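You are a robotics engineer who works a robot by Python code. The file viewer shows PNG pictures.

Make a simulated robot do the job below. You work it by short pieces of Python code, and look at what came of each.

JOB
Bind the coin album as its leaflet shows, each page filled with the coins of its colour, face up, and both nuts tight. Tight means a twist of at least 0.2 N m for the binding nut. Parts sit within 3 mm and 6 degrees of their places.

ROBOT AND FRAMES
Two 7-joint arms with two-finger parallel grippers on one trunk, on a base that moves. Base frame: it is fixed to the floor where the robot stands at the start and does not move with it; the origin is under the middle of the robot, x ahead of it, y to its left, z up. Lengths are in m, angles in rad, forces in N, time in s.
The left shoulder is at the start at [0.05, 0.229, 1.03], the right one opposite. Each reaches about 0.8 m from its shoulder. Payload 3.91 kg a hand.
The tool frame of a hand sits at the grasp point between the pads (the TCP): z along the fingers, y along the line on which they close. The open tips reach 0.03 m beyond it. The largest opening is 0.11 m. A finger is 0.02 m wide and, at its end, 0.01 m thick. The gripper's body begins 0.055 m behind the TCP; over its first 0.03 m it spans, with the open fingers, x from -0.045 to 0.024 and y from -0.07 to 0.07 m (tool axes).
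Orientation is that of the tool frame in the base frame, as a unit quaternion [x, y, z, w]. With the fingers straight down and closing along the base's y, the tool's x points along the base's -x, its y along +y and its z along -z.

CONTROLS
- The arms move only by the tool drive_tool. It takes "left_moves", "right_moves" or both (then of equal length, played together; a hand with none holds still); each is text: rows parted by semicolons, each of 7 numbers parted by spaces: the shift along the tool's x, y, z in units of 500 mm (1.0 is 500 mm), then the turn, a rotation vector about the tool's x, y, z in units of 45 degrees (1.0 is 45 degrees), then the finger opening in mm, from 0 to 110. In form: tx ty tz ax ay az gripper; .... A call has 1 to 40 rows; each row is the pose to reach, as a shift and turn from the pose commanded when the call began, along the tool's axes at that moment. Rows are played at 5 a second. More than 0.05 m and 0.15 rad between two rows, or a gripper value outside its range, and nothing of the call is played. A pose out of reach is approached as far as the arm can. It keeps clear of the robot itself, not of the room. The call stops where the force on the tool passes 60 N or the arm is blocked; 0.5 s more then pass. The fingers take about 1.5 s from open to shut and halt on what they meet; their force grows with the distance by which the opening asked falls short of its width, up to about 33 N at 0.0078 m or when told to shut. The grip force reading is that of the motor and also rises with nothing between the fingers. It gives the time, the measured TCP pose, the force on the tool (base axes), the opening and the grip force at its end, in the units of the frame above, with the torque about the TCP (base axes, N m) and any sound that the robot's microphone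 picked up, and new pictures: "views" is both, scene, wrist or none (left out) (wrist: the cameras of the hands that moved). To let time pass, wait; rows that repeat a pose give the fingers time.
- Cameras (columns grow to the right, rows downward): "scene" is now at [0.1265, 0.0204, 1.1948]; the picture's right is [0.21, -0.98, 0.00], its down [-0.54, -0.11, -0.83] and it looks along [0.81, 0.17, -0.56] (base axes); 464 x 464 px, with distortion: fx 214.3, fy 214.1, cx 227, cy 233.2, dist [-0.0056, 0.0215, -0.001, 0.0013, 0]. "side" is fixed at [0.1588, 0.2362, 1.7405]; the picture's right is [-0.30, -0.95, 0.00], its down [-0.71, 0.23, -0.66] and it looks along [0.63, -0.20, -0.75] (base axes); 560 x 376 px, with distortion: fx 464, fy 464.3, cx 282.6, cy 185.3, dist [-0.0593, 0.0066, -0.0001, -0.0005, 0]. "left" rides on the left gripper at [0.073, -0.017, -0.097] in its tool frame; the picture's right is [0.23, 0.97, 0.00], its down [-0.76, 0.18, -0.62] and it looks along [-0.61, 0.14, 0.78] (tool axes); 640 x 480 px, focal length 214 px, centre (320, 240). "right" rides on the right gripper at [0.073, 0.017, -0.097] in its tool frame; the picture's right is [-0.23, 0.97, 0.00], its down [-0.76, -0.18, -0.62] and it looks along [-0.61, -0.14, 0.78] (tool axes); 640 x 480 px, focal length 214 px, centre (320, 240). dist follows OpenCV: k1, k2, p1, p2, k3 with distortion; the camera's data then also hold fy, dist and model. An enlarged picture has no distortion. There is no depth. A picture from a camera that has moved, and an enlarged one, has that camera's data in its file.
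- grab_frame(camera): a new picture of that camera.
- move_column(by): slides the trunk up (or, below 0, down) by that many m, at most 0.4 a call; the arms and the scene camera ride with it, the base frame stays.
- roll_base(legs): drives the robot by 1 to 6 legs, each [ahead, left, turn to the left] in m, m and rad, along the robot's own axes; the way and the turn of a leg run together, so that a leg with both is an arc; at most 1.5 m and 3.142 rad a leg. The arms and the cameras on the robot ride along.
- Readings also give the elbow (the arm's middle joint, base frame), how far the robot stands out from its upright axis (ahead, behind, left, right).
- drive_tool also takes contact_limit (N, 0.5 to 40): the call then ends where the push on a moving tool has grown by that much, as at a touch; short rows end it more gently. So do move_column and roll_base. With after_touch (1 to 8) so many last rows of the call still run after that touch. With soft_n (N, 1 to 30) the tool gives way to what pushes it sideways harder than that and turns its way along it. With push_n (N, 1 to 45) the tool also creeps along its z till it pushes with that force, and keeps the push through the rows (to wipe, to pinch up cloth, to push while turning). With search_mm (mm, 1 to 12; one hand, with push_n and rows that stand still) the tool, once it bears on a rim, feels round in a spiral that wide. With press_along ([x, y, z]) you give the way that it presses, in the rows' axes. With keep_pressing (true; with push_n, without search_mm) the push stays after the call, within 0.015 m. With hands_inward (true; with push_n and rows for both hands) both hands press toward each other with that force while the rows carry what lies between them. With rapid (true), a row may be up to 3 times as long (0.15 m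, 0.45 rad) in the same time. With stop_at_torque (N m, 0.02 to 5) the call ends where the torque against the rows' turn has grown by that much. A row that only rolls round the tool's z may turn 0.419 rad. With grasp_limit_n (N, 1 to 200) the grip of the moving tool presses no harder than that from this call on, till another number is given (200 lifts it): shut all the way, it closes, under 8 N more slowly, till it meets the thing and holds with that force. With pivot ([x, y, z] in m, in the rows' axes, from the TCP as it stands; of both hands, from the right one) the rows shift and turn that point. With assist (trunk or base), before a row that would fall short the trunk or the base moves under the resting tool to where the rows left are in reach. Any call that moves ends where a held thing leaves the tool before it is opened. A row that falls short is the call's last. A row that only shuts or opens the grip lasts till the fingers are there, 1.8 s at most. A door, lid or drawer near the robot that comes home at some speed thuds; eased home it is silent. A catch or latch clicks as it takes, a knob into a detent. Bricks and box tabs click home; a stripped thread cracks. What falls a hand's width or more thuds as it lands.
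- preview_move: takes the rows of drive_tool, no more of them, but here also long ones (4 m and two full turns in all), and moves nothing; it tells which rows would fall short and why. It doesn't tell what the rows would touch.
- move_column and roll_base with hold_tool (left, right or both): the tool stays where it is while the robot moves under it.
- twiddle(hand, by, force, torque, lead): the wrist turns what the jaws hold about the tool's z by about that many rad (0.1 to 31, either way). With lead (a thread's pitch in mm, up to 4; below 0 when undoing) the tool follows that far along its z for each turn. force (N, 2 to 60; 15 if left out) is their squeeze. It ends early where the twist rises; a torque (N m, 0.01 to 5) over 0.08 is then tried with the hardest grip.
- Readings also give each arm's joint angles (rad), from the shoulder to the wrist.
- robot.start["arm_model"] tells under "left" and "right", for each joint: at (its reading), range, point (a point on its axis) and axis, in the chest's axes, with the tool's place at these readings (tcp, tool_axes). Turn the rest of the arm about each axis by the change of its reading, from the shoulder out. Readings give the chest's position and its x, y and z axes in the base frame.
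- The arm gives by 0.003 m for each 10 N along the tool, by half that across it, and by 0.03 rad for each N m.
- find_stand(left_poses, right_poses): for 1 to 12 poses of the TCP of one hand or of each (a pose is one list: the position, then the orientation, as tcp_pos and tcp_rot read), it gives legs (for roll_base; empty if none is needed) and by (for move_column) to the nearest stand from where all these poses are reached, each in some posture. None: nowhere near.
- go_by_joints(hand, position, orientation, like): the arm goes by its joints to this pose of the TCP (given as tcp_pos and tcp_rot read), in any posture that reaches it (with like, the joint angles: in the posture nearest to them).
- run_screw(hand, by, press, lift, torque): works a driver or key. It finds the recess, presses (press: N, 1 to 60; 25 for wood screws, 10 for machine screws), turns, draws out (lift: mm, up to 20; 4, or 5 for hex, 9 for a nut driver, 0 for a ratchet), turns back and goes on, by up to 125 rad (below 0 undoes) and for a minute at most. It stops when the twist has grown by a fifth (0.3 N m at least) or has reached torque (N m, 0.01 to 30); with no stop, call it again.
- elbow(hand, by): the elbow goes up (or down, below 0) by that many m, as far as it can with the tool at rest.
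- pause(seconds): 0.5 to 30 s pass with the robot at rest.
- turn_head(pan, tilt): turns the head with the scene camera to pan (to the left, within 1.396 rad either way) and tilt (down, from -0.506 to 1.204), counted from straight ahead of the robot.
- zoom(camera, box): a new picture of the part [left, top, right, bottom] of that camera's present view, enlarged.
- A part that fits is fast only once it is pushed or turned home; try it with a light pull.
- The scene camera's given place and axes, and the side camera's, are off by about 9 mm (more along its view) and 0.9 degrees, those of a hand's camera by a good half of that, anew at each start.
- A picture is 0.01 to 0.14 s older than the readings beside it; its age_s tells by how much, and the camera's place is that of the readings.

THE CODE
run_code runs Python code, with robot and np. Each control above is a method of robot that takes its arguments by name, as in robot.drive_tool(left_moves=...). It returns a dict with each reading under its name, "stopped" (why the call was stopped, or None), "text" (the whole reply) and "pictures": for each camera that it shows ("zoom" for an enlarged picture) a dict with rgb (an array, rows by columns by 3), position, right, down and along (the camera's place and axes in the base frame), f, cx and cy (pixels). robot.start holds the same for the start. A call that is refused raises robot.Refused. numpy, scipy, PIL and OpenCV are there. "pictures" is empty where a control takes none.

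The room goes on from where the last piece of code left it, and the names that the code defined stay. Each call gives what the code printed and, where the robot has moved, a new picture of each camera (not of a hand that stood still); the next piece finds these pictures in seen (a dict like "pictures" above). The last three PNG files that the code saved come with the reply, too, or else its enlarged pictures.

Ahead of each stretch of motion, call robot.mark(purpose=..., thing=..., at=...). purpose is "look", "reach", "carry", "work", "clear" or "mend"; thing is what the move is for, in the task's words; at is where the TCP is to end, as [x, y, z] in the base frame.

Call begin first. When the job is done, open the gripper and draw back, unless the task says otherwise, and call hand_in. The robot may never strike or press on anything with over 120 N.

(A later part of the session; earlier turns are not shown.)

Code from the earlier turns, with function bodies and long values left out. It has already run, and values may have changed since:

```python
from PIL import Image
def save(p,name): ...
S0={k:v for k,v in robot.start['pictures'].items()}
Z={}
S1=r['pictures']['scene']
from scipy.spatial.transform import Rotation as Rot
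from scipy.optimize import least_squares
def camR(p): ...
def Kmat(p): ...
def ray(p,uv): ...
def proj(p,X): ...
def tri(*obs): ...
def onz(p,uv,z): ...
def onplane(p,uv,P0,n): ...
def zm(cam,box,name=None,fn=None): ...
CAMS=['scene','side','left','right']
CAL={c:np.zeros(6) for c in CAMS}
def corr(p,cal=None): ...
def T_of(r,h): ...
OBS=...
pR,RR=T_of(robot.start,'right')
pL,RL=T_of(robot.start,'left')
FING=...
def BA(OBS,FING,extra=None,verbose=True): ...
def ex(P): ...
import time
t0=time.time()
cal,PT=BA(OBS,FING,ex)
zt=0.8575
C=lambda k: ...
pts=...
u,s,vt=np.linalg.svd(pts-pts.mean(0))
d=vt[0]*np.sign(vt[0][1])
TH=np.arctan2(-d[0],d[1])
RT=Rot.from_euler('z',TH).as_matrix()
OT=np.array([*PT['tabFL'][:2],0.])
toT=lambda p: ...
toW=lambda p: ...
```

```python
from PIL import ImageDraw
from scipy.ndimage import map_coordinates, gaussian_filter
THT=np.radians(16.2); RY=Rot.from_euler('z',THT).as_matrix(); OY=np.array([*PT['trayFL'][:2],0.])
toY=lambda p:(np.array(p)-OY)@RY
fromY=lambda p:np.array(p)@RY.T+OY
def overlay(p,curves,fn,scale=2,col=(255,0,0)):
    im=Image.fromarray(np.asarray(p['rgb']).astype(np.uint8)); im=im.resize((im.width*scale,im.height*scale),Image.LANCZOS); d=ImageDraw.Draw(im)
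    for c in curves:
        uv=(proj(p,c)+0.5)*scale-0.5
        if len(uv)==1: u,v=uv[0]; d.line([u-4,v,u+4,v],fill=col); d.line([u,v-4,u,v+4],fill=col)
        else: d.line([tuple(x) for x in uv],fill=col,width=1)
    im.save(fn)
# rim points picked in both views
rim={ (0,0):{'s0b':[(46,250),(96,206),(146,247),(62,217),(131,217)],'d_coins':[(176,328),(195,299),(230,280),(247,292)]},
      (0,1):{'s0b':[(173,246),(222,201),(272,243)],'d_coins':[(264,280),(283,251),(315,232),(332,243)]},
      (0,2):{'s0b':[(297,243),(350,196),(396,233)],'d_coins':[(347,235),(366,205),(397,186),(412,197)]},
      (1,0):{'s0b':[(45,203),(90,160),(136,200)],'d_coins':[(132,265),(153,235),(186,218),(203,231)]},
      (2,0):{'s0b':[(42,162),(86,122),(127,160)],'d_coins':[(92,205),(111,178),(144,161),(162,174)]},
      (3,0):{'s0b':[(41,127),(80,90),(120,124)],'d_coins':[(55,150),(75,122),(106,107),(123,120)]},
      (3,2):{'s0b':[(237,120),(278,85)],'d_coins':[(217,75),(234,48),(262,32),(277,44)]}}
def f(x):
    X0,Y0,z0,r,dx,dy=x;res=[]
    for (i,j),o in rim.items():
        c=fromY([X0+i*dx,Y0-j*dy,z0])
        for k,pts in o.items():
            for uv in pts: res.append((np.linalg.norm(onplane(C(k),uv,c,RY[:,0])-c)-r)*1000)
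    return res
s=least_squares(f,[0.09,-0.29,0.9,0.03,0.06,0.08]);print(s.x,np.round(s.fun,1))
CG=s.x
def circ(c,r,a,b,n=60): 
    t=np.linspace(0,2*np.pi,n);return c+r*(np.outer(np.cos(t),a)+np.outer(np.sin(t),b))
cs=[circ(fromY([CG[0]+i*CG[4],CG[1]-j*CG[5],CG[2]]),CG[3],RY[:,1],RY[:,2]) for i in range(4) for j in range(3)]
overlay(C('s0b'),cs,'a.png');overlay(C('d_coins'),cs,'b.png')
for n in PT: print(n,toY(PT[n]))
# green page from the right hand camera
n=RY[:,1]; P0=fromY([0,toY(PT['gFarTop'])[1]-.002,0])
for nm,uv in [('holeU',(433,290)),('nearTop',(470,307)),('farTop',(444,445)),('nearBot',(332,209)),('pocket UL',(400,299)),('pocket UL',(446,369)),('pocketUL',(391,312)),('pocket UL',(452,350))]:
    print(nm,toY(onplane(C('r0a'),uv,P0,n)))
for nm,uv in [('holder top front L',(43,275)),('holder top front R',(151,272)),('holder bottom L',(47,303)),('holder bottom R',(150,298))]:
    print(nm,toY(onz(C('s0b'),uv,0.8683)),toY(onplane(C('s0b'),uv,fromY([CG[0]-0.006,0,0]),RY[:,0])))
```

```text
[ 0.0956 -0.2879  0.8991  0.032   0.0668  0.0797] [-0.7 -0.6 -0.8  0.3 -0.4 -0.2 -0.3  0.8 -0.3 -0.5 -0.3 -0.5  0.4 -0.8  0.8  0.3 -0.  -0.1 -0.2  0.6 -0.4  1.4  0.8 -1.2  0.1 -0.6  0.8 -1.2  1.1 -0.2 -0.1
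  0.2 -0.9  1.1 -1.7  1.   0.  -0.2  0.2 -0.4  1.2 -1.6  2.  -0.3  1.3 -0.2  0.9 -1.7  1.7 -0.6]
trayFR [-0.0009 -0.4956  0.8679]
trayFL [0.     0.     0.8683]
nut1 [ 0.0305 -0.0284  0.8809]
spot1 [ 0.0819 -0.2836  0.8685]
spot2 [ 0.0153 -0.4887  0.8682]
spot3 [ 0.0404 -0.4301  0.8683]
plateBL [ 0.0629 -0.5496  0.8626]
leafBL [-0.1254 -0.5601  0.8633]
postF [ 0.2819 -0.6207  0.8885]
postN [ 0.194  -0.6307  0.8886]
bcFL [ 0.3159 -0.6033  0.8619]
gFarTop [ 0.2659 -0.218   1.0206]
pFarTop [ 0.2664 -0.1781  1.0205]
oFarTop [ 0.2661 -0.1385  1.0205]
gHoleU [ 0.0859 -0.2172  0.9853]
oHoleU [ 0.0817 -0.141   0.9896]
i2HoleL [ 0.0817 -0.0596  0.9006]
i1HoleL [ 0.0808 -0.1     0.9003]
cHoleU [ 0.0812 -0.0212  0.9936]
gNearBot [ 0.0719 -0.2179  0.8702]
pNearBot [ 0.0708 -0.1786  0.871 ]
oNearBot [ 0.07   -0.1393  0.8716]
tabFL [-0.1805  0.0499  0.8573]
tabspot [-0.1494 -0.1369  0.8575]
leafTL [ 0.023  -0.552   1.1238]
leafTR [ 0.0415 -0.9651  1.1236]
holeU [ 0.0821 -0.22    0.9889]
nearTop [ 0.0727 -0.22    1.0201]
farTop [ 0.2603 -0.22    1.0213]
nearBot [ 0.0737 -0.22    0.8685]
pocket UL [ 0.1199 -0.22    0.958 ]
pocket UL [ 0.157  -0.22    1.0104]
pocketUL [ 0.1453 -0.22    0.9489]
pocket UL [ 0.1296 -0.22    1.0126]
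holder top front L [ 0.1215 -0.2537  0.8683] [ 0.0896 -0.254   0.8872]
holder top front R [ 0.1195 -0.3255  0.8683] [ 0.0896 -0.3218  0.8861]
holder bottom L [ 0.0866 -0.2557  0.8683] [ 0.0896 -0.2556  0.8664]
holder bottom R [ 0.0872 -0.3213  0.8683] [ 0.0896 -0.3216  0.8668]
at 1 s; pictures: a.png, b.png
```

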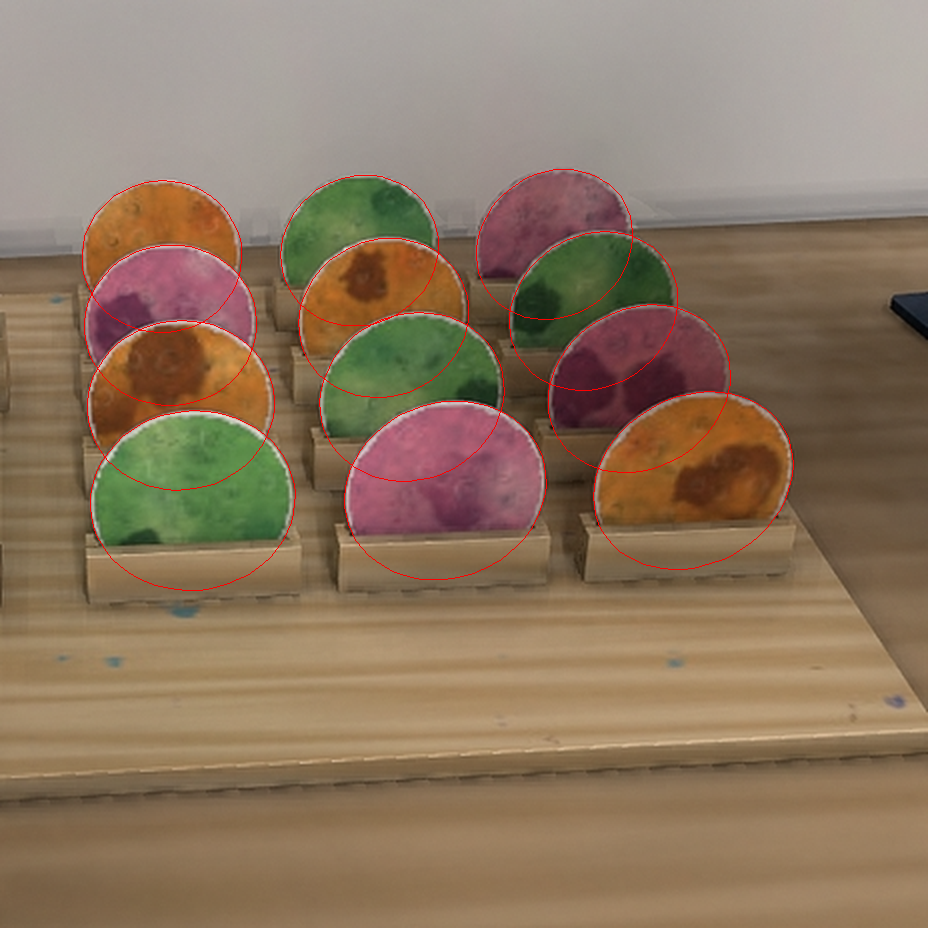

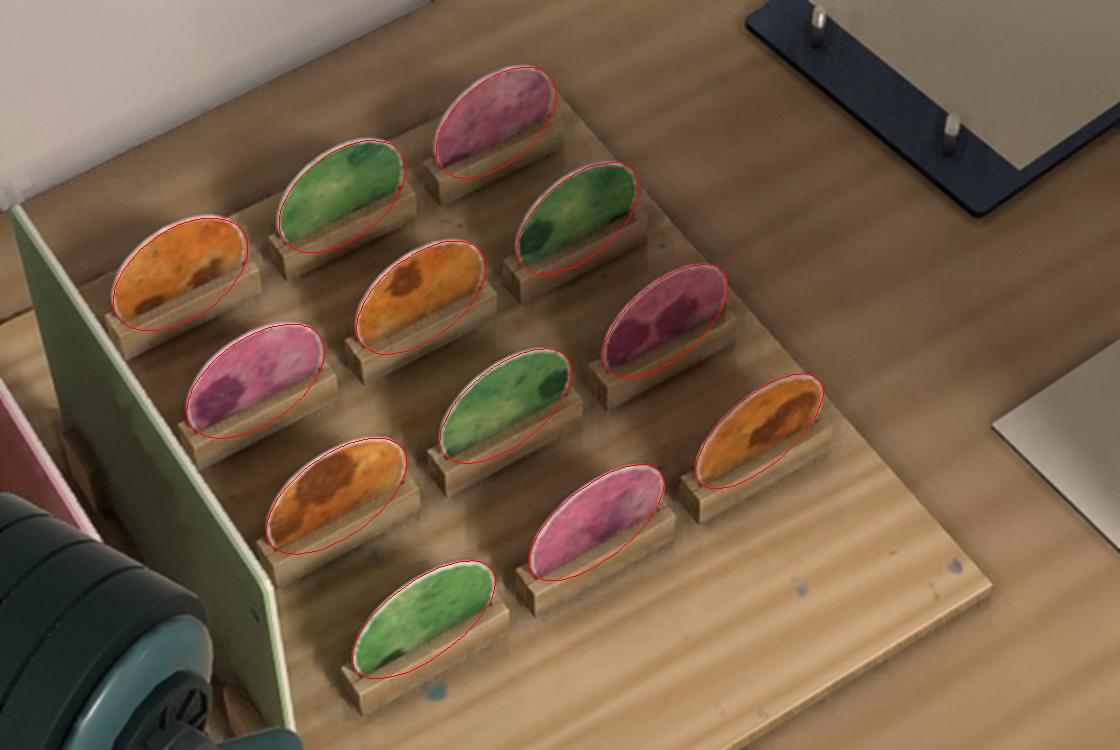

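```python
zm('right',[200,0,420,140],'r0base','a.png')
zm('left',[0,0,320,120],'l0base','b.png')
zm('scene',[150,300,464,464],'s1base','c.png')
for z in [0.0,0.05,0.1,0.15,0.2]:
    print(z,onz(C('R0'),(303,28),z),onz(C('R0'),(303,0),z),onz(C('S1'),(265,461),z))
print(robot.find_stand(left_poses=[[0.87,-0.15,0.90,0,1,0,0]])['text'])
```

```text
0.0 [ 0.1681 -0.1727  0.    ] [ 0.0904 -0.1509  0.    ] [ 0.2552 -0.2598  0.    ]
0.05 [ 0.1739 -0.171   0.05  ] [ 0.0992 -0.15    0.05  ] [ 0.2499 -0.2509  0.05  ]
0.1 [ 0.1796 -0.1692  0.1   ] [ 0.1079 -0.149   0.1   ] [ 0.2446 -0.2421  0.1   ]
0.15 [ 0.1854 -0.1674  0.15  ] [ 0.1167 -0.1481  0.15  ] [ 0.2392 -0.2332  0.15  ]
0.2 [ 0.1911 -0.1656  0.2   ] [ 0.1255 -0.1472  0.2   ] [ 0.2339 -0.2243  0.2   ]
legs: [[0.15, -0.225, 0.0], [0.0, 0.0, -1.047]]
by: 0.0
at 1 s; pictures: scene, side, a.png, b.png, c.png
```

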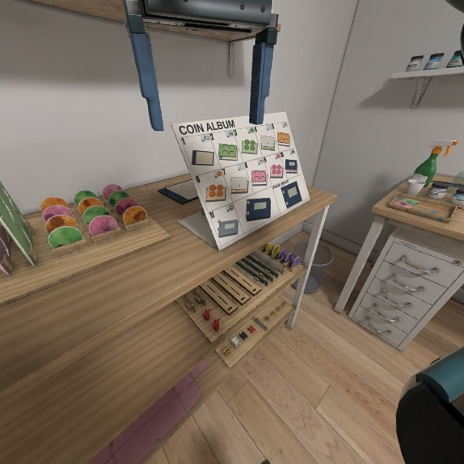

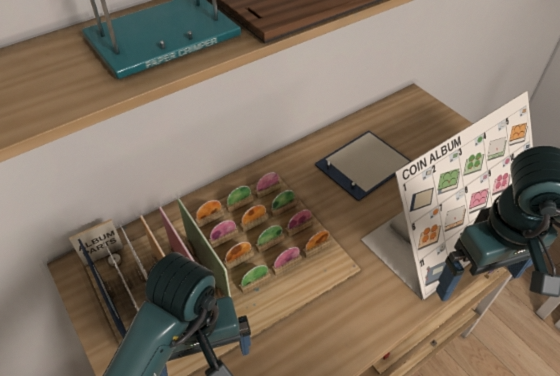

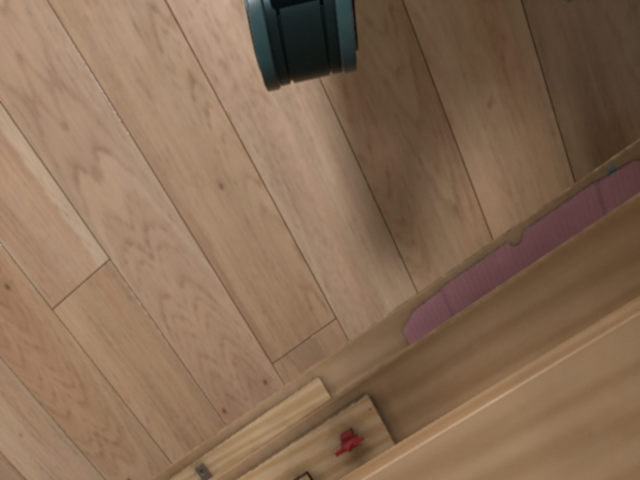

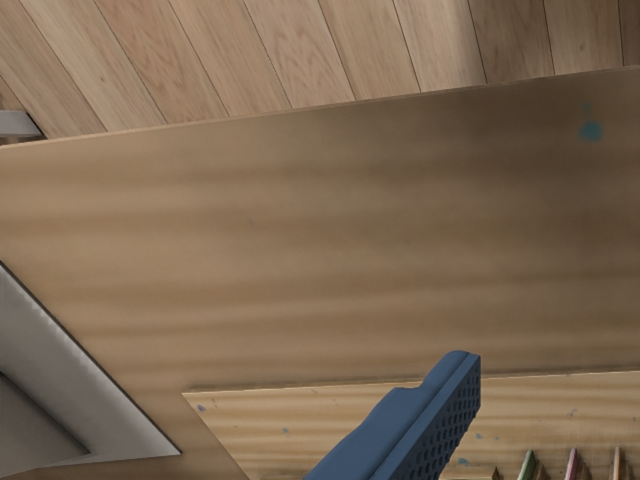

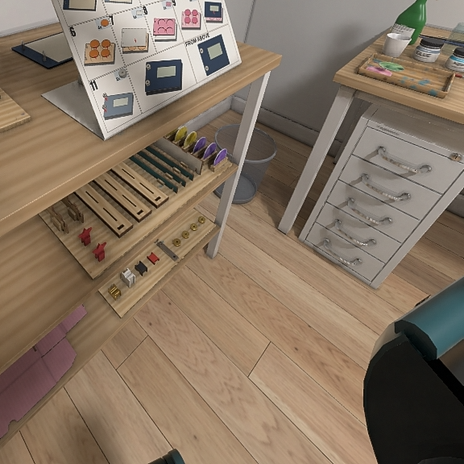

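```python
robot.mark(purpose='look',thing='floor between base and table',at=[0.3926,-0.1421,1.1808])
r=robot.turn_head(pan=0.0,tilt=1.2)
Z['S2']=r['pictures']['scene'];Z['S2']['cam']='scene'
print({a:b for a,b in Z['S2'].items() if a!='rgb'})
zm('scene',[80,180,380,464],'s2a','a.png')
```

```text
{'position': array([0.09  , 0.    , 1.1446]), 'right': array([-0.0003, -1.    ,  0.    ]), 'down': array([-0.9314,  0.0003, -0.3639]), 'along': array([ 0.3639, -0.0001, -0.9314]), 'f': 214.3, 'cx': 227.0, 'cy': 233.2, 'fy': 214.1, 'dist': array([-0.0056,  0.0215, -0.001 ,  0.0013,  0.    ]), 'model': 'radial', 'age_s': 0.025, 'cam': 'scene'}
at 3 s; pictures: scene, side, a.png
```

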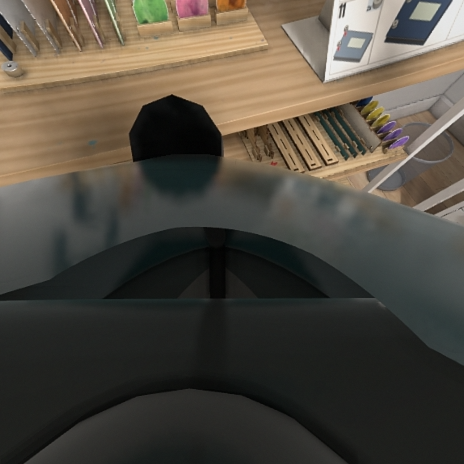

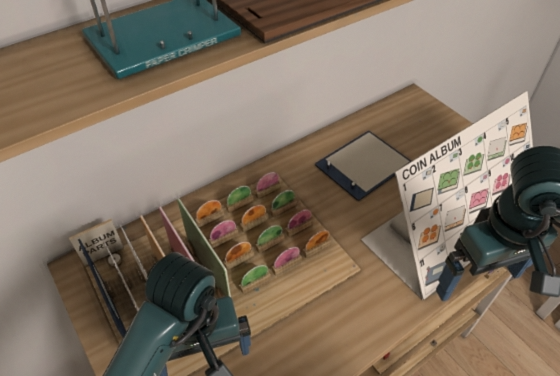

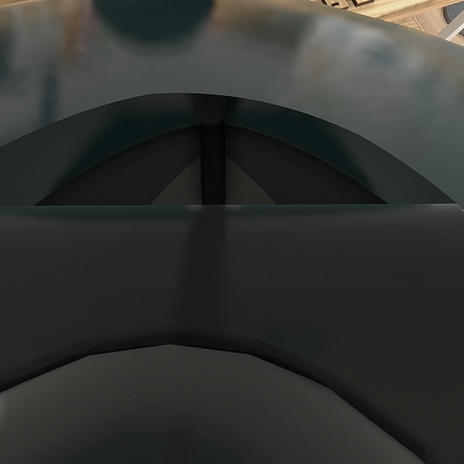

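```python
AM=robot.start['arm_model']
def _rot(a,t):
    K=np.array([[0,-a[2],a[1]],[a[2],0,-a[0]],[-a[1],a[0],0]]);return np.eye(3)+np.sin(t)*K+(1-np.cos(t))*K@K
class Arm:
    def __init__(s,h):
        m=AM[h];s.h=h;s.q0=np.array(m['at']);s.lim=np.array(m['range']);s.P=np.array(m['point']);s.A=np.array(m['axis']);s.A/=np.linalg.norm(s.A,axis=1)[:,None]
        s.tcp=np.array(m['tcp']);u,_,vt=np.linalg.svd(np.array(m['tool_axes']).T);s.R0=u@vt
    def fk(s,q):
        R=np.eye(3);t=np.zeros(3);P=[];A=[]
        for i in range(7):
            p=R@s.P[i]+t;P.append(p);A.append(R@s.A[i])
            Ri=_rot(s.A[i],q[i]-s.q0[i]);t=t+R@(s.P[i]-Ri@s.P[i]);R=R@Ri
        return R@s.tcp+t,R@s.R0,np.array(P),np.array(A)
    def ik(s,p,R,q,it=40,null=0.15,qref=None):
        q=np.array(q,float);mid=s.lim.mean(1);hw=(s.lim[:,1]-s.lim[:,0])/2
        for k in range(it):
            pp,RR,P,A=s.fk(q);e=np.r_[p-pp,0.3*Rot.from_matrix(R@RR.T).as_rotvec()]
            J=np.vstack([np.cross(A,pp-P).T,0.3*A.T]);Ji=J.T@np.linalg.inv(J@J.T+1e-4*np.eye(6))
            g=-((q-mid)/hw)**5*3 if qref is None else (qref-q)
            dq=Ji@e+(null if k<it-6 else 0)*(np.eye(7)-Ji@J)@g
            dq*=min(1,0.3/(np.abs(dq).max()+1e-9));q=np.clip(q+dq,s.lim[:,0],s.lim[:,1])
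        pp,RR,P,A=s.fk(q)
        return q,np.linalg.norm(p-pp)+0.3*np.linalg.norm(Rot.from_matrix(R@RR.T).as_rotvec()),min((q-s.lim[:,0]).min(),(s.lim[:,1]-q).min())
ARM={h:Arm(h) for h in ['left','right']}
Rz=lambda d:Rot.from_euler('z',d,degrees=True).as_matrix()
Rx=lambda d:Rot.from_euler('x',d,degrees=True).as_matrix()
Ry=lambda d:Rot.from_euler('y',d,degrees=True).as_matrix()
DOWN=np.diag([-1.,1,-1])
for h in ARM:
    P=ARM[h].P;print(h,np.linalg.norm(P[3]-P[1]),np.linalg.norm(P[5]-P[3]),[round(np.linalg.norm(ARM[h].fk(np.r_[ARM[h].q0[:3],a,ARM[h].q0[4:]])[2][5]-P[1]),3) for a in [0.035,0.3,0.6,1,2.5]])
def track(h,stand,poses,q,n=6,verbose=True):
    # poses in table frame; stand=(X,Y,heading deg,chest z)
    Rb=Rz(stand[2]);ob=np.array([stand[0],stand[1],stand[3]]);out=[]
    prev=None
    for name,p,R in poses:
        p=np.array(p,float)
        if prev is None: seq=[(p,R)]
        else:
            rv=Rot.from_matrix(R@prev[1].T).as_rotvec();seq=[(prev[0]+(p-prev[0])*s,Rot.from_rotvec(rv*s).as_matrix()@prev[1]) for s in np.linspace(0,1,n+1)[1:]]
        worst=0;mm=9
        for pp,RR in seq:
            q,e,m=ARM[h].ik((pp-ob)@Rb,Rb.T@RR,q,it=60 if prev is None else 14);worst=max(worst,e);mm=min(mm,m)
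        P=ARM[h].fk(q)[2];prev=(p,R)
        out.append((worst,mm))
        if verbose: print(f'{name:10s} err {worst*1000:5.1f} marg {mm:.2f} q',np.round(q,2),'elb',np.round(P[3]@Rb.T+ob,2),'wr(robot)',np.round(P[5],2))
    return q,out
# fetch with the left arm
for stand in [(-0.35,-0.58,-45,1.15)]:
  for y0,turn in [(4.2+90,-1),(4.2+90,1),(4.2-90,1),(4.2-90,-1)]:
    print(stand,y0,turn)
    Rg=Rx(-12)@Rz(y0)@DOWN
    tot=(180-4.2) if turn>0 else -(180+4.2)
    poses=[('start',(0.13,-0.5,1.1),Rz(-45)@DOWN),('above',(0.38,-0.66,1.0),Rg),('grip',(0.391,-0.685,0.897),Rg),('lift',(0.38,-0.66,1.0),Rg),('mid',(0.3,-0.36,1.0),Rg),('half',(0.1,-0.38,1.0),Rz(tot/2)@Rg),('place',(0.085,-0.45,0.9),Rz(tot)@Rg)]
    track('left',stand,poses,ARM['left'].q0)
```

```text
left 0.31066562410411613 0.30065285629775745 [np.float64(0.611), np.float64(0.609), np.float64(0.595), np.float64(0.555), np.float64(0.231)]
right 0.31068102613452275 0.3006019294681922 [np.float64(0.611), np.float64(0.609), np.float64(0.595), np.float64(0.554), np.float64(0.23)]
(-0.35, -0.58, -45, 1.15) 94.2 -1
start      err   0.0 marg 0.03 q [ 1.21  1.63 -0.69  2.18 -1.24  1.97 -2.52] elb [ 0.07 -0.23  1.17] wr(robot) [0.28 0.4  0.14]
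above      err   0.0 marg 0.05 q [ 1.64  0.95 -1.57  0.96 -1.43  1.49 -0.7 ] elb [ 0.16 -0.42  1.16] wr(robot) [0.54 0.49 0.04]
grip       err   0.0 marg 0.54 q [ 1.41  0.82 -1.49  0.77 -1.46  1.33 -0.79] elb [ 0.16 -0.46  1.12] wr(robot) [ 0.57  0.48 -0.07]
lift       err   0.0 marg 0.51 q [ 1.63  0.95 -1.55  0.96 -1.44  1.5  -0.7 ] elb [ 0.16 -0.42  1.16] wr(robot) [0.54 0.49 0.04]
mid        err   0.0 marg 0.45 q [ 1.15  1.83 -1.17  1.5  -1.28  1.48 -1.03] elb [ 0.02 -0.2   1.18] wr(robot) [0.28 0.64 0.04]
half       err   0.0 marg 0.28 q [ 0.96  2.22 -1.11  2.24 -1.16  1.46 -2.28] elb [-0.07 -0.17  1.26] wr(robot) [0.21 0.49 0.04]
place      err  51.0 marg 0.00 q [ 0.14  1.98 -0.66  2.44 -1.7   1.15 -3.  ] elb [ 0.05 -0.25  1.26] wr(robot) [ 0.24  0.37 -0.06]
(-0.35, -0.58, -45, 1.15) 94.2 1
start      err   0.0 marg 0.03 q [ 1.21  1.63 -0.69  2.18 -1.24  1.97 -2.52] elb [ 0.07 -0.23  1.17] wr(robot) [0.28 0.4  0.14]
above      err   0.0 marg 0.05 q [ 1.64  0.95 -1.57  0.96 -1.43  1.49 -0.7 ] elb [ 0.16 -0.42  1.16] wr(robot) [0.54 0.49 0.04]
grip       err   0.0 marg 0.54 q [ 1.41  0.82 -1.49  0.77 -1.46  1.33 -0.79] elb [ 0.16 -0.46  1.12] wr(robot) [ 0.57  0.48 -0.07]
lift       err   0.0 marg 0.51 q [ 1.63  0.95 -1.55  0.96 -1.44  1.5  -0.7 ] elb [ 0.16 -0.42  1.16] wr(robot) [0.54 0.49 0.04]
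mid        err   0.0 marg 0.45 q [ 1.15  1.83 -1.17  1.5  -1.28  1.48 -1.03] elb [ 0.02 -0.2   1.18] wr(robot) [0.28 0.64 0.04]
half       err   0.0 marg 0.01 q [ 1.21  2.4  -1.25  2.51 -1.52  1.27  1.  ] elb [-0.13 -0.15  1.23] wr(robot) [0.15 0.43 0.04]
place      err  27.5 marg 0.00 q [ 0.75  1.82 -1.14  2.44 -1.77  1.41  3.  ] elb [ 0.04 -0.21  1.2 ] wr(robot) [ 0.24  0.37 -0.06]
(-0.35, -0.58, -45, 1.15) -85.8 1
start      err   0.0 marg 0.03 q [ 1.21  1.63 -0.69  2.18 -1.24  1.97 -2.52] elb [ 0.07 -0.23  1.17] wr(robot) [0.28 0.4  0.14]
above      err 251.3 marg 0.00 q [ 1.55  0.95 -1.39  0.97 -1.53  1.55 -3.  ] elb [ 0.16 -0.42  1.15] wr(robot) [0.54 0.49 0.04]
grip       err 278.3 marg 0.00 q [ 1.36  0.82 -1.37  0.78 -1.55  1.36 -3.  ] elb [ 0.15 -0.46  1.11] wr(robot) [ 0.57  0.48 -0.07]
lift       err 271.5 marg 0.00 q [ 1.55  0.95 -1.38  0.96 -1.53  1.55 -3.  ] elb [ 0.16 -0.42  1.15] wr(robot) [0.54 0.49 0.04]
mid        err 344.0 marg 0.00 q [ 1.48  1.81 -1.39  1.5  -1.37  1.56 -3.  ] elb [ 0.03 -0.2   1.16] wr(robot) [0.28 0.64 0.04]
half       err 240.8 marg 0.00 q [ 1.27  2.38 -1.27  2.51 -1.54  1.32 -2.14] elb [-0.13 -0.15  1.22] wr(robot) [0.15 0.43 0.04]
place      err  27.5 marg 0.00 q [ 0.48  1.86 -0.91  2.44 -1.75  1.32 -0.06] elb [ 0.04 -0.22  1.22] wr(robot) [ 0.24  0.37 -0.06]
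(-0.35, -0.58, -45, 1.15) -85.8 -1
start      err   0.0 marg 0.03 q [ 1.21  1.63 -0.69  2.18 -1.24  1.97 -2.52] elb [ 0.07 -0.23  1.17] wr(robot) [0.28 0.4  0.14]
above      err 251.3 marg 0.00 q [ 1.55  0.95 -1.39  0.97 -1.53  1.55 -3.  ] elb [ 0.16 -0.42  1.15] wr(robot) [0.54 0.49 0.04]
grip       err 278.3 marg 0.00 q [ 1.36  0.82 -1.37  0.78 -1.55  1.36 -3.  ] elb [ 0.15 -0.46  1.11] wr(robot) [ 0.57  0.48 -0.07]
lift       err 271.5 marg 0.00 q [ 1.55  0.95 -1.38  0.96 -1.53  1.55 -3.  ] elb [ 0.16 -0.42  1.15] wr(robot) [0.54 0.49 0.04]
mid        err 344.0 marg 0.00 q [ 1.48  1.81 -1.39  1.5  -1.37  1.56 -3.  ] elb [ 0.03 -0.2   1.16] wr(robot) [0.28 0.64 0.04]
half       err 692.8 marg 0.00 q [ 2.08  2.09 -1.75  2.19 -1.4   2.01 -3.  ] elb [-0.04 -0.17  1.08] wr(robot) [0.21 0.5  0.03]
place      err 922.3 marg 0.00 q [ 1.22  1.79 -1.55  2.44 -1.81  1.52 -0.1 ] elb [ 0.03 -0.2   1.17] wr(robot) [ 0.24  0.37 -0.06]
at 3 s; pictures: none, as the robot has not moved
```

```python
def tipTCP(p,R,d): return np.array(p)-R[:,2]*d
TY=-2.26  # tray yaw in table frame
YT=lambda p: toT(fromY(p))
A=(-0.345,-0.58,-45,1.15)
Rg=Rx(-4)@Rz(94.2)@DOWN
qA,_=track('left',A,[('start',(0.13,-0.5,1.1),Rz(-45)@DOWN),('above',(0.38,-0.66,1.0),Rg),('grip',(0.391,-0.69,0.897),Rg),('lift',(0.38,-0.66,1.0),Rg),('mid',(0.28,-0.38,1.0),Rg),('turned',(0.10,-0.36,1.0),Rz(60)@Rg)],ARM['left'].q0)
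for B in [(-0.32,-0.22,8,1.15)]:
    print('B',B)
    Rb=Rz(B[2]);pA=ARM['left'].fk(qA);pB=Rb@pA[0]+[B[0],B[1],B[3]];print(pB)
    track('left',B,[('arrive',pB,Rb@pA[1]),('place',(0.085,-0.44,0.897),Rz(175.8)@Rg)],qA)
    phi=35
    Rp=Rz(TY)@Ry(-phi)@DOWN
    Rpl=Rz(90)@Rx(-90)@Ry(-phi)@DOWN
    print(Rp[:,2],Rpl.T)
    for yy in [-0.22,-0.021]:
        g=YT([0.17,yy,1.003])
        q,_=track('right',B,[('start',(0.0,-0.35,1.25),Rz(8)@DOWN),('pick',tipTCP(g,Rp,0.022),Rp),('lift',tipTCP(g,Rp,0.022)+[0,0,.05],Rp),('out',(0.05,-0.3,1.07),Rp),('place',tipTCP((0.022,-0.355,0.89),Rpl,.022),Rpl)],ARM['right'].q0)
    for (i,j,al) in [(0,0,30),(3,0,40),(3,2,40),(2,2,30)]:
      for yaw in [-90,90,135,-180+1]:
        Rc=Rz(TY)@Ry(-al)@DOWN
        g=YT([CG[0]+i*CG[4],CG[1]-j*CG[5],0.9])
        Rcp=Rz(yaw)@Ry(75)@Ry(-al)@DOWN
        print((i,j),'yaw',yaw,'place dir',Rcp[:,2])
        if (i,j)==(0,0) or yaw==-90:
            track('right',B,[('pick',tipTCP(g,Rc,0.025),Rc),('lift',tipTCP(g,Rc,0.025)+[-.02,0,.08],Rc),('place',tipTCP((0.05,-0.39,0.875),Rcp,.025),Rcp),('place2',tipTCP((0.125,-0.31,0.875),Rcp,.025),Rcp)],ARM['right'].q0)
```

```text
start      err   0.0 marg 0.04 q [ 1.16  1.64 -0.64  2.19 -1.23  1.96 -2.51] elb [ 0.07 -0.23  1.17] wr(robot) [0.28 0.39 0.14]
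above      err   0.0 marg 0.04 q [ 1.69  0.89 -1.65  0.93 -1.47  1.57 -0.67] elb [ 0.16 -0.44  1.17] wr(robot) [0.56 0.47 0.04]
grip       err   0.0 marg 0.47 q [ 1.45  0.74 -1.56  0.7  -1.52  1.41 -0.75] elb [ 0.16 -0.49  1.12] wr(robot) [ 0.59  0.45 -0.06]
lift       err   0.0 marg 0.43 q [ 1.68  0.89 -1.64  0.93 -1.48  1.58 -0.67] elb [ 0.16 -0.44  1.17] wr(robot) [0.56 0.47 0.04]
mid        err   0.0 marg 0.36 q [ 1.19  1.83 -1.16  1.67 -1.42  1.55 -0.84] elb [ 0.03 -0.2   1.18] wr(robot) [0.29 0.59 0.04]
turned     err   0.0 marg 0.12 q [ 1.17  2.42 -1.25  2.4  -1.36  1.31  0.34] elb [-0.13 -0.16  1.24] wr(robot) [0.15 0.47 0.04]
B (-0.32, -0.22, 8, 1.15)
[-0.2279  0.2678  1.    ]
arrive     err   0.0 marg 0.12 q [ 1.22  2.4  -1.27  2.4  -1.37  1.35  0.35] elb [-0.53  0.21  1.23] wr(robot) [0.15 0.47 0.04]
place      err 241.1 marg 0.00 q [ 1.44 -0.4  -1.68  0.71 -1.64  1.54  2.82] elb [-0.01 -0.09  1.11] wr(robot) [ 0.47 -0.17 -0.08]
[ 0.5731 -0.0226 -0.8192] [[ 0.5736 -0.8192 -0.    ]
 [-0.      0.     -1.    ]
 [ 0.8192  0.5736 -0.    ]]
start      err   0.0 marg 0.10 q [ 2.44  0.79 -1.58  1.91 -0.76  1.91 -1.88] elb [-0.06 -0.62  1.33] wr(robot) [ 0.3  -0.17  0.29]
pick       err   0.0 marg 0.22 q [ 1.77  0.49 -1.78  1.44 -1.96  1.23 -1.92] elb [ 0.05 -0.53  1.2 ] wr(robot) [ 0.52 -0.13  0.03]
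lift       err   0.0 marg 0.72 q [ 1.85  0.49 -1.75  1.41 -1.88  1.29 -1.98] elb [ 0.05 -0.53  1.22] wr(robot) [ 0.52 -0.13  0.08]
out        err   0.0 marg 0.06 q [ 2.15  0.66 -1.78  2.46 -1.73  1.55 -1.19] elb [-0.   -0.58  1.29] wr(robot) [ 0.25 -0.11  0.08]
place      err 469.8 marg 0.00 q [ 1.63 -0.4  -2.57  2.51 -2.86  2.01 -1.12] elb [ 0.02 -0.27  1.15] wr(robot) [ 0.09 -0.09 -0.18]
start      err   0.0 marg 0.10 q [ 2.44  0.79 -1.58  1.91 -0.76  1.91 -1.88] elb [-0.06 -0.62  1.33] wr(robot) [ 0.3  -0.17  0.29]
pick       err   0.0 marg 0.21 q [ 1.7  -0.19 -1.76  0.68 -1.87  1.24 -2.  ] elb [ 0.05 -0.32  1.18] wr(robot) [0.56 0.06 0.03]
lift       err   0.0 marg 0.19 q [ 1.77 -0.21 -1.72  0.63 -1.83  1.3  -2.07] elb [ 0.04 -0.32  1.21] wr(robot) [0.56 0.06 0.08]
out        err   0.0 marg 0.06 q [ 2.16  0.66 -1.78  2.46 -1.72  1.54 -1.19] elb [-0.   -0.58  1.29] wr(robot) [ 0.25 -0.11  0.08]
place      err 469.8 marg 0.00 q [ 1.63 -0.4  -2.57  2.51 -2.86  2.01 -1.12] elb [ 0.02 -0.27  1.15] wr(robot) [ 0.09 -0.09 -0.18]
(0, 0) yaw -90 place dir [-0.      0.7071 -0.7071]
pick       err   0.0 marg 0.71 q [ 1.55  0.78 -1.74  1.8  -2.15  1.24 -1.79] elb [ 0.02 -0.61  1.14] wr(robot) [ 0.45 -0.19 -0.06]
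lift       err   0.0 marg 0.61 q [ 1.73  0.81 -1.72  1.91 -1.98  1.36 -1.81] elb [ 0.01 -0.62  1.18] wr(robot) [ 0.43 -0.19  0.02]
place      err   0.0 marg 0.38 q [ 0.92  1.48 -1.33  2.13 -1.1   0.77 -1.16] elb [-0.16 -0.74  1.12] wr(robot) [ 0.32 -0.37 -0.12]
place2     err   0.0 marg 0.41 q [ 0.9   1.09 -1.15  1.91 -1.33  0.91 -0.89] elb [-0.07 -0.69  1.06] wr(robot) [ 0.41 -0.3  -0.12]
(0, 0) yaw 90 place dir [-0.     -0.7071 -0.7071]
pick       err   0.0 marg 0.71 q [ 1.55  0.78 -1.74  1.8  -2.15  1.24 -1.79] elb [ 0.02 -0.61  1.14] wr(robot) [ 0.45 -0.19 -0.06]
lift       err   0.0 marg 0.61 q [ 1.73  0.81 -1.72  1.91 -1.98  1.36 -1.81] elb [ 0.01 -0.62  1.18] wr(robot) [ 0.43 -0.19  0.02]
place      err   6.1 marg 0.00 q [ 1.76  0.34 -2.2   1.96 -1.51  1.76 -3.  ] elb [ 0.07 -0.49  1.19] wr(robot) [ 0.36 -0.07 -0.12]
place2     err  77.8 marg 0.00 q [ 1.66  0.12 -2.1   1.49 -1.52  1.85 -3.  ] elb [ 0.07 -0.42  1.17] wr(robot) [ 0.45 -0.   -0.12]
(0, 0) yaw 135 place dir [ 0.5    -0.5    -0.7071]
pick       err   0.0 marg 0.71 q [ 1.55  0.78 -1.74  1.8  -2.15  1.24 -1.79] elb [ 0.02 -0.61  1.14] wr(robot) [ 0.45 -0.19 -0.06]
lift       err   0.0 marg 0.61 q [ 1.73  0.81 -1.72  1.91 -1.98  1.36 -1.81] elb [ 0.01 -0.62  1.18] wr(robot) [ 0.43 -0.19  0.02]
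place      err  42.7 marg 0.00 q [ 2.11 -0.01 -2.57  2.36 -1.87  1.28 -3.  ] elb [ 0.03 -0.39  1.3 ] wr(robot) [ 0.25 -0.09 -0.12]
place2     err 131.9 marg 0.00 q [ 2.05 -0.07 -2.49  1.97 -1.71  1.28 -3.  ] elb [ 0.03 -0.37  1.28] wr(robot) [ 0.34 -0.03 -0.12]
(0, 0) yaw -179 place dir [ 0.707   0.0123 -0.7071]
pick       err   0.0 marg 0.71 q [ 1.55  0.78 -1.74  1.8  -2.15  1.24 -1.79] elb [ 0.02 -0.61  1.14] wr(robot) [ 0.45 -0.19 -0.06]
lift       err   0.0 marg 0.61 q [ 1.73  0.81 -1.72  1.91 -1.98  1.36 -1.81] elb [ 0.01 -0.62  1.18] wr(robot) [ 0.43 -0.19  0.02]
place      err 127.6 marg 0.00 q [ 1.01  1.13 -1.73  2.51 -2.86  1.6   1.73] elb [-0.08 -0.69  1.07] wr(robot) [ 0.22 -0.21 -0.15]
place2     err  79.5 marg 0.00 q [ 1.41  0.73 -1.92  2.34 -2.74  1.56  1.9 ] elb [ 0.02 -0.6   1.11] wr(robot) [ 0.28 -0.13 -0.12]
(3, 0) yaw -90 place dir [-0.      0.5736 -0.8192]
pick       err   0.0 marg 0.73 q [ 1.51  0.37 -1.79  0.81 -1.97  0.82 -2.28] elb [ 0.07 -0.49  1.13] wr(robot) [ 0.62 -0.22 -0.09]
lift       err   0.0 marg 0.74 q [ 1.65  0.48 -1.76  1.03 -1.96  0.98 -2.23] elb [ 0.06 -0.52  1.17] wr(robot) [ 0.6  -0.22 -0.01]
place      err   0.0 marg 0.32 q [ 1.04  1.43 -1.37  2.19 -1.36  0.89 -0.86] elb [-0.14 -0.73  1.12] wr(robot) [ 0.33 -0.34 -0.1 ]
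place2     err   0.0 marg 0.35 q [ 1.03  1.04 -1.23  1.94 -1.5   1.04 -0.68] elb [-0.05 -0.67  1.07] wr(robot) [ 0.41 -0.27 -0.1 ]
(3, 0) yaw 90 place dir [-0.     -0.5736 -0.8192]
(3, 0) yaw 135 place dir [ 0.4056 -0.4056 -0.8192]
(3, 0) yaw -179 place dir [ 0.5735  0.01   -0.8192]
(3, 2) yaw -90 place dir [-0.      0.5736 -0.8192]
pick       err   0.0 marg 0.42 q [ 1.48  0.7  -1.72  0.89 -1.85  0.73 -2.58] elb [ 0.03 -0.59  1.12] wr(robot) [ 0.59 -0.38 -0.09]
lift       err   0.0 marg 0.44 q [ 1.63  0.81 -1.7   1.1  -1.87  0.9  -2.53] elb [ 0.02 -0.62  1.16] wr(robot) [ 0.57 -0.37 -0.01]
place      err   0.0 marg 0.32 q [ 1.03  1.43 -1.36  2.19 -1.36  0.9  -0.86] elb [-0.14 -0.73  1.12] wr(robot) [ 0.33 -0.34 -0.1 ]
place2     err   0.0 marg 0.35 q [ 1.03  1.04 -1.23  1.94 -1.5   1.04 -0.68] elb [-0.05 -0.67  1.07] wr(robot) [ 0.41 -0.27 -0.1 ]
(3, 2) yaw 90 place dir [-0.     -0.5736 -0.8192]
(3, 2) yaw 135 place dir [ 0.4056 -0.4056 -0.8192]
(3, 2) yaw -179 place dir [ 0.5735  0.01   -0.8192]
(2, 2) yaw -90 place dir [-0.      0.7071 -0.7071]
pick       err   0.0 marg 0.49 q [ 1.51  0.85 -1.68  1.18 -1.85  0.97 -2.51] elb [ 0.01 -0.63  1.13] wr(robot) [ 0.56 -0.37 -0.06]
lift       err   0.0 marg 0.50 q [ 1.65  0.92 -1.64  1.32 -1.83  1.14 -2.5 ] elb [-0.01 -0.64  1.16] wr(robot) [ 0.54 -0.37  0.02]
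place      err   0.0 marg 0.38 q [ 0.92  1.48 -1.34  2.13 -1.1   0.77 -1.16] elb [-0.16 -0.74  1.12] wr(robot) [ 0.32 -0.37 -0.12]
place2     err   0.0 marg 0.41 q [ 0.9   1.09 -1.15  1.91 -1.33  0.91 -0.89] elb [-0.07 -0.69  1.06] wr(robot) [ 0.41 -0.3  -0.12]
(2, 2) yaw 90 place dir [-0.     -0.7071 -0.7071]
(2, 2) yaw 135 place dir [ 0.5    -0.5    -0.7071]
(2, 2) yaw -179 place dir [ 0.707   0.0123 -0.7071]
at 3 s; pictures: none, as the robot has not moved
```

```python
ST=r  # latest readings
def rowstr(p0,R0,seq):
    out=[];prev=np.zeros(3)
    for p,R,g in seq:
        t=R0.T@(np.array(p)-p0)/0.5; rv=Rot.from_matrix(R0.T@R).as_rotvec()
        a=np.linalg.norm(rv)
        if a>1e-6:
            alt=rv*(1-2*np.pi/a)
            if np.linalg.norm(alt-prev)<np.linalg.norm(rv-prev): rv=alt
        prev=rv
        out.append(' '.join(f'{x:.5f}' for x in np.r_[t,rv/(np.pi/4)])+f' {g:.1f}')
    return '; '.join(out)
def hyp(h,stand,poses,n=2):
    Rb=Rz(stand[2]);ob=np.array([stand[0],stand[1],stand[3]])
    oc=np.array(ST['chest position']);Rc=np.array(ST['chest axes']).T
    p0,R0=T_of(ST,h);seq=[];names=[];prev=(p0,R0)
    for name,p,R in poses:
        pw=oc+Rc@((np.array(p)-ob)@Rb);Rw=Rc@Rb.T@R
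        rv=Rot.from_matrix(Rw@prev[1].T).as_rotvec()
        for s in np.linspace(0,1,n+1)[1:]:
            seq.append((prev[0]+(pw-prev[0])*s,Rot.from_rotvec(rv*s).as_matrix()@prev[1],50));names.append(name)
        prev=(pw,Rw)
    out=robot.preview_move(**{h+'_moves':rowstr(p0,R0,seq)})
    return out,names
def pagepath(phi,yy,Yg,flip=False):
    F=Rz(180) if flip else np.eye(3)
    Rp=Rz(TY)@Ry(-phi)@DOWN@F; Rpl=Rz(90)@Rx(-90)@Ry(-phi)@DOWN@F
    g=YT([0.17,yy,1.003])
    return [('pick',tipTCP(g,Rp,0.022),Rp),('lift',tipTCP(g,Rp,0.022)+[0,0,.05],Rp),('out',(0.10,g[1],1.07),Rp),('over',tipTCP((0.022,Yg,0.95),Rpl,.022),Rpl),('place',tipTCP((0.022,Yg,0.875),Rpl,.022),Rpl),('back',tipTCP((0.022,Yg,0.875),Rpl,.06),Rpl)]
o,names=hyp('right',(-0.36,-0.41,55,1.15),pagepath(30,-0.22,-0.17))
print(o.keys());print(o['text']);print(names)
```

```text
dict_keys(['stopped', 'text', 'right hand would fall short', 'pictures'])
right hand would fall short: row 8, 9, 10, 11, 12 (row 8: joint 3, 6 at its end (1 is at the shoulder); short by 0.031 m and 0.367 rad; another posture of the arm reaches the last pose; with assist the robot looks for a place from which the rows are in reach)
['pick', 'pick', 'lift', 'lift', 'out', 'out', 'over', 'over', 'place', 'place', 'back', 'back']
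at 3 s; pictures: scene, side
```

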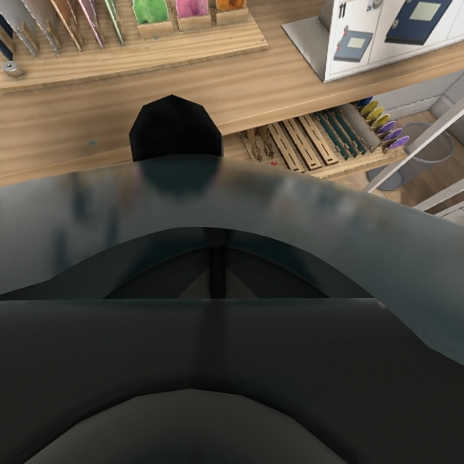

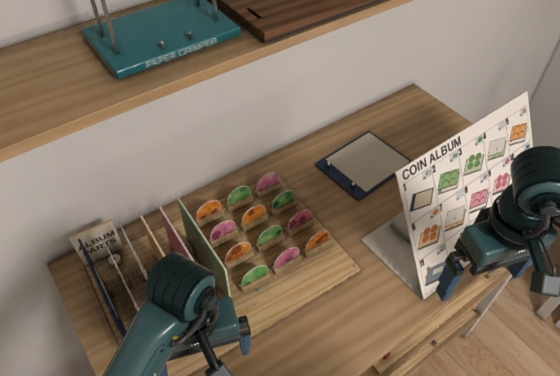

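```python
rng=np.random.default_rng(0)
def sols(h,stand,p,R,n=24):
    Rb=Rz(stand[2]);ob=np.array([stand[0],stand[1],stand[3]]);a=ARM[h];out=[]
    for k in range(n):
        q0=np.array([rng.uniform(-.8,2),rng.uniform(0.2,1.6),rng.uniform(-2,1),1.5,rng.uniform(-2.6,2.6),rng.choice([-1,1])*1.0,rng.uniform(-2.5,2.5)])
        q,e,m=a.ik((np.array(p)-ob)@Rb,Rb.T@R,q0,it=50,null=0.1)
        if e<1e-3 and not any(np.abs(q-o[0]).max()<0.35 for o in out): out.append((q,m))
    for q,m in sorted(out,key=lambda o:-o[1]):
        P=a.fk(q)[2];print('   m %.2f'%m,np.round(q,2),'elb',np.round(P[3],2),'wr',np.round(P[5],2))
for h,stand,phi,Yg in [('right',(-0.36,-0.41,55,1.15),30,-0.17),('right',(-0.36,-0.41,55,1.05),15,-0.17),('right',(-0.32,-0.22,8,1.15),35,-0.36),('left',(-0.37,-0.30,-55,1.10),0,-0.40)]:
    P=pagepath(phi,-0.14,Yg)
    print(h,stand,phi)
    for i in [0,4]:
        print(' ',P[i][0]);sols(h,stand,P[i][1],P[i][2])
```

```text
right (-0.36, -0.41, 55, 1.15) 30
  pick
   m 0.49 [ 1.74  0.99 -1.71  1.43 -2.    1.52 -1.7 ] elb [ 0.23 -0.48  0.03] wr [ 0.51 -0.37  0.04]
   m 0.39 [ 1.55  0.99 -1.42  1.43  1.02 -1.62  1.39] elb [ 0.24 -0.48 -0.  ] wr [ 0.51 -0.37  0.04]
   m 0.23 [ 1.12 -0.18  0.72  1.43 -0.98 -1.65  0.13] elb [ 0.33 -0.19 -0.12] wr [ 0.51 -0.37  0.04]
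   m 0.20 [-0.89  2.36  0.58  1.43  1.57 -1.14  1.53] elb [ 0.24 -0.44  0.13] wr [ 0.51 -0.37  0.04]
   m 0.09 [ 1.03 -0.05  0.53  1.43  2.35  1.77 -2.91] elb [ 0.32 -0.22 -0.14] wr [ 0.51 -0.37  0.04]
  place
   m 0.48 [-0.14  0.31 -0.79  2.03 -1.41 -1.29 -0.15] elb [ 0.02 -0.31 -0.3 ] wr [ 0.22 -0.09 -0.28]
   m 0.04 [-0.28  0.15 -0.62  2.03  1.61  1.07  2.97] elb [-0.02 -0.26 -0.3 ] wr [ 0.22 -0.09 -0.28]
right (-0.36, -0.41, 55, 1.05) 15
  pick
   m 0.31 [ 1.99  0.84 -1.79  1.05 -1.62  1.7  -1.99] elb [ 0.25 -0.45  0.09] wr [ 0.54 -0.41  0.16]
   m 0.28 [ 1.95  0.85 -1.7   1.05  1.46 -1.73  1.15] elb [ 0.26 -0.45  0.08] wr [ 0.54 -0.41  0.16]
   m 0.24 [ 1.76 -0.16  1.34  1.05 -1.63 -1.63  0.08] elb [ 0.35 -0.2   0.06] wr [ 0.54 -0.41  0.16]
   m 0.13 [-0.84  2.44  0.67  1.05 -1.16  1.43 -2.04] elb [ 0.24 -0.42  0.15] wr [ 0.54 -0.41  0.16]
  place
   m 0.38 [-0.05 -0.   -0.73  2.14 -1.53 -1.43 -0.54] elb [ 0.05 -0.22 -0.31] wr [ 0.25 -0.04 -0.18]
   m 0.37 [-0.08 -0.04 -0.71  2.14  1.59  1.39  2.6 ] elb [ 0.04 -0.2  -0.31] wr [ 0.25 -0.04 -0.18]
right (-0.32, -0.22, 8, 1.15) 35
  pick
   m 0.65 [ 1.79  0.24 -1.84  1.24 -1.89  1.21 -1.87] elb [ 0.35 -0.29  0.06] wr [ 0.54 -0.05  0.03]
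   m 0.59 [ 1.56  0.26 -1.46  1.24  0.96 -1.42  1.17] elb [ 0.35 -0.29 -0.  ] wr [ 0.54 -0.05  0.03]
   m 0.34 [ 1.21  0.11 -0.84  1.24  0.42 -1.67  0.87] elb [ 0.34 -0.25 -0.1 ] wr [ 0.54 -0.05  0.03]
   m 0.06 [ 0.98 -0.34 -0.12  1.24  2.78  1.69 -2.79] elb [ 0.3  -0.12 -0.15] wr [ 0.54 -0.05  0.03]
  place
   m 0.23 [ 0.08  1.29 -1.34  2.28 -1.65 -0.97  0.67] elb [ 0.06 -0.52 -0.11] wr [ 0.13 -0.28 -0.28]
   m 0.23 [-0.31  1.23 -0.91  2.28 -1.72 -0.83  0.69] elb [ 0.03 -0.52 -0.12] wr [ 0.13 -0.28 -0.28]
   m 0.23 [-0.84  0.16  0.13  2.28 -1.12  0.48 -0.28] elb [-0.16 -0.28 -0.22] wr [ 0.13 -0.28 -0.28]
   m 0.23 [-0.86  0.39  0.01  2.28 -0.63  0.29 -0.69] elb [-0.15 -0.35 -0.2 ] wr [ 0.13 -0.28 -0.28]
   m 0.23 [-0.85  0.56 -0.07  2.28  0.04  0.24 -1.31] elb [-0.14 -0.39 -0.19] wr [ 0.13 -0.28 -0.28]
   m 0.23 [ 0.08  1.29 -1.34  2.28  1.49  0.97 -2.47] elb [ 0.06 -0.52 -0.11] wr [ 0.13 -0.28 -0.28]
   m 0.18 [ 2.78  1.93  2.29  2.28  1.41  0.81 -2.45] elb [ 0.02 -0.51 -0.12] wr [ 0.13 -0.28 -0.28]
left (-0.37, -0.3, -55, 1.1) 0
  pick
   m 0.45 [1.96 0.3  1.57 1.3  1.18 1.56 2.47] elb [0.32 0.34 0.11] wr [0.33 0.64 0.11]
   m 0.45 [ 0.14  1.95 -0.27  1.3   1.96 -1.56  0.57] elb [0.05 0.52 0.11] wr [0.33 0.64 0.11]
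   m 0.35 [ 0.21  1.85 -0.2   1.3  -1.31  1.65 -2.54] elb [0.05 0.53 0.09] wr [0.33 0.64 0.11]
   m 0.07 [ 1.03  1.58 -0.64  1.3   1.47 -1.94  0.63] elb [0.07 0.54 0.01] wr [0.33 0.64 0.11]
   m 0.06 [ 1.45  1.57 -1.06  1.3   1.46 -1.94  0.63] elb [0.07 0.54 0.01] wr [0.33 0.64 0.11]
   m 0.06 [ 1.62  1.57 -1.23  1.3  -1.68  1.94 -2.51] elb [0.07 0.54 0.01] wr [0.33 0.64 0.11]
   m 0.05 [-0.04  1.56  0.44  1.3   1.45 -1.95  0.63] elb [0.07 0.54 0.01] wr [0.33 0.64 0.11]
  place
   m 0.25 [-0.46  0.04 -0.58  2.26  1.38  1.45 -0.27] elb [-0.07  0.23 -0.29] wr [ 0.19  0.09 -0.23]
   m 0.15 [-0.4   0.13 -0.64  2.26 -1.71 -1.56  2.85] elb [-0.06  0.26 -0.29] wr [ 0.19  0.09 -0.23]
at 3 s; pictures: none, as the robot has not moved
```

```python
def ikT(h,stand,p,R,qref,it=60):
    Rb=Rz(stand[2]);ob=np.array([stand[0],stand[1],stand[3]])
    return ARM[h].ik((np.array(p)-ob)@Rb,Rb.T@R,qref,it=it,qref=np.array(qref),null=0.3)
def fkT(h,stand,q):
    Rb=Rz(stand[2]);ob=np.array([stand[0],stand[1],stand[3]]);p,R,P,_=ARM[h].fk(q);return Rb@p+ob,Rb@R,P@Rb.T+ob
def tryplan(h,stand,phi,yy,Yg,qa,qb,flip=False,back=True):
    P=pagepath(phi,yy,Yg,flip)
    q1,e1,_=ikT(h,stand,P[1][1],P[1][2],qa);q2,e2,_=ikT(h,stand,P[3][1],P[3][2],qb)
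    mid=[('m%d'%i,*fkT(h,stand,q1+(q2-q1)*s)[:2]) for i,s in enumerate(np.linspace(0,1,9)[1:-1])]
    path=P[:2]+mid+P[3:]
    if back: path+= [P[3]]+mid[::-1]+[P[1],P[0]]
    o,names=hyp(h,stand,path,n=1)
    print(stand,phi,yy,Yg,flip,round(e1+e2,4),'|',o['text'][:330])
    return mid
qa=[1.79,0.24,-1.84,1.24,-1.89,1.21,-1.87]
for stand,Yg in [((-0.32,-0.22,8,1.15),-0.36),((-0.33,-0.17,15,1.15),-0.36),((-0.35,-0.25,25,1.15),-0.34),((-0.33,-0.17,15,1.05),-0.36)]:
    for qb in [[-0.85,0.56,-0.07,2.28,0.04,0.24,-1.31],[0.08,1.29,-1.34,2.28,-1.65,-0.97,0.67]]:
        mid=tryplan('right',stand,35,-0.14,Yg,qa,qb)
print([np.round(m[1],2) for m in mid])
```

```text
(-0.32, -0.22, 8, 1.15) 35 -0.14 -0.36 False 0.0129 | right hand would fall short: row 10, 13 (row 10: joint 4 at its end (1 is at the shoulder); short by 0.008 m and 0.052 rad; another posture of the arm reaches the last pose; with assist the robot looks for a place from which the rows are in reach)
(-0.32, -0.22, 8, 1.15) 35 -0.14 -0.36 False 0.0116 | right hand would fall short: row 10, 13 (row 10: joint 4 at its end (1 is at the shoulder); short by 0.008 m and 0.07 rad; another posture of the arm reaches the last pose; with assist the robot looks for a place from which the rows are in reach)
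(-0.33, -0.17, 15, 1.15) 35 -0.14 -0.36 False 0.0478 | every row is in reach
(-0.33, -0.17, 15, 1.15) 35 -0.14 -0.36 False 0.0 | every row is in reach
(-0.35, -0.25, 25, 1.15) 35 -0.14 -0.34 False 0.0488 | right hand would fall short: row 10, 13 (row 10: joint 4 at its end (1 is at the shoulder); short by 0.033 m and 0.157 rad; another posture of the arm reaches the last pose; with assist the robot looks for a place from which the rows are in reach)
(-0.35, -0.25, 25, 1.15) 35 -0.14 -0.34 False 0.0403 | right hand would fall short: row 10, 13, 14 (row 10: joint 4 at its end (1 is at the shoulder); short by 0.021 m and 0.192 rad; another posture of the arm reaches the last pose; with assist the robot looks for a place from which the rows are in reach)
(-0.33, -0.17, 15, 1.05) 35 -0.14 -0.36 False 0.1768 | right hand would fall short: row 10, 11, 12, 13, 14 (row 10: joint 1, 4 at its end (1 is at the shoulder); short by 0.061 m and 0.454 rad; another posture of the arm reaches the last pose; with assist the robot looks for a place from which the rows are in reach)
(-0.33, -0.17, 15, 1.05) 35 -0.14 -0.36 False 0.1621 | right hand would fall short: row 10, 11, 12, 13, 14 (row 10: joint 4 at its end (1 is at the shoulder); short by 0.07 m and 0.559 rad; another posture of the arm reaches the last pose; with assist the robot looks for a place from which the rows are in reach)
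[array([ 0.34, -0.22,  0.96]), array([ 0.32, -0.25,  0.87]), array([ 0.28, -0.28,  0.82]), array([ 0.23, -0.33,  0.79]), array([ 0.17, -0.38,  0.8 ]), array([ 0.12, -0.42,  0.83]), array([ 0.08, -0.44,  0.87])]
at 3 s; pictures: scene, side
```

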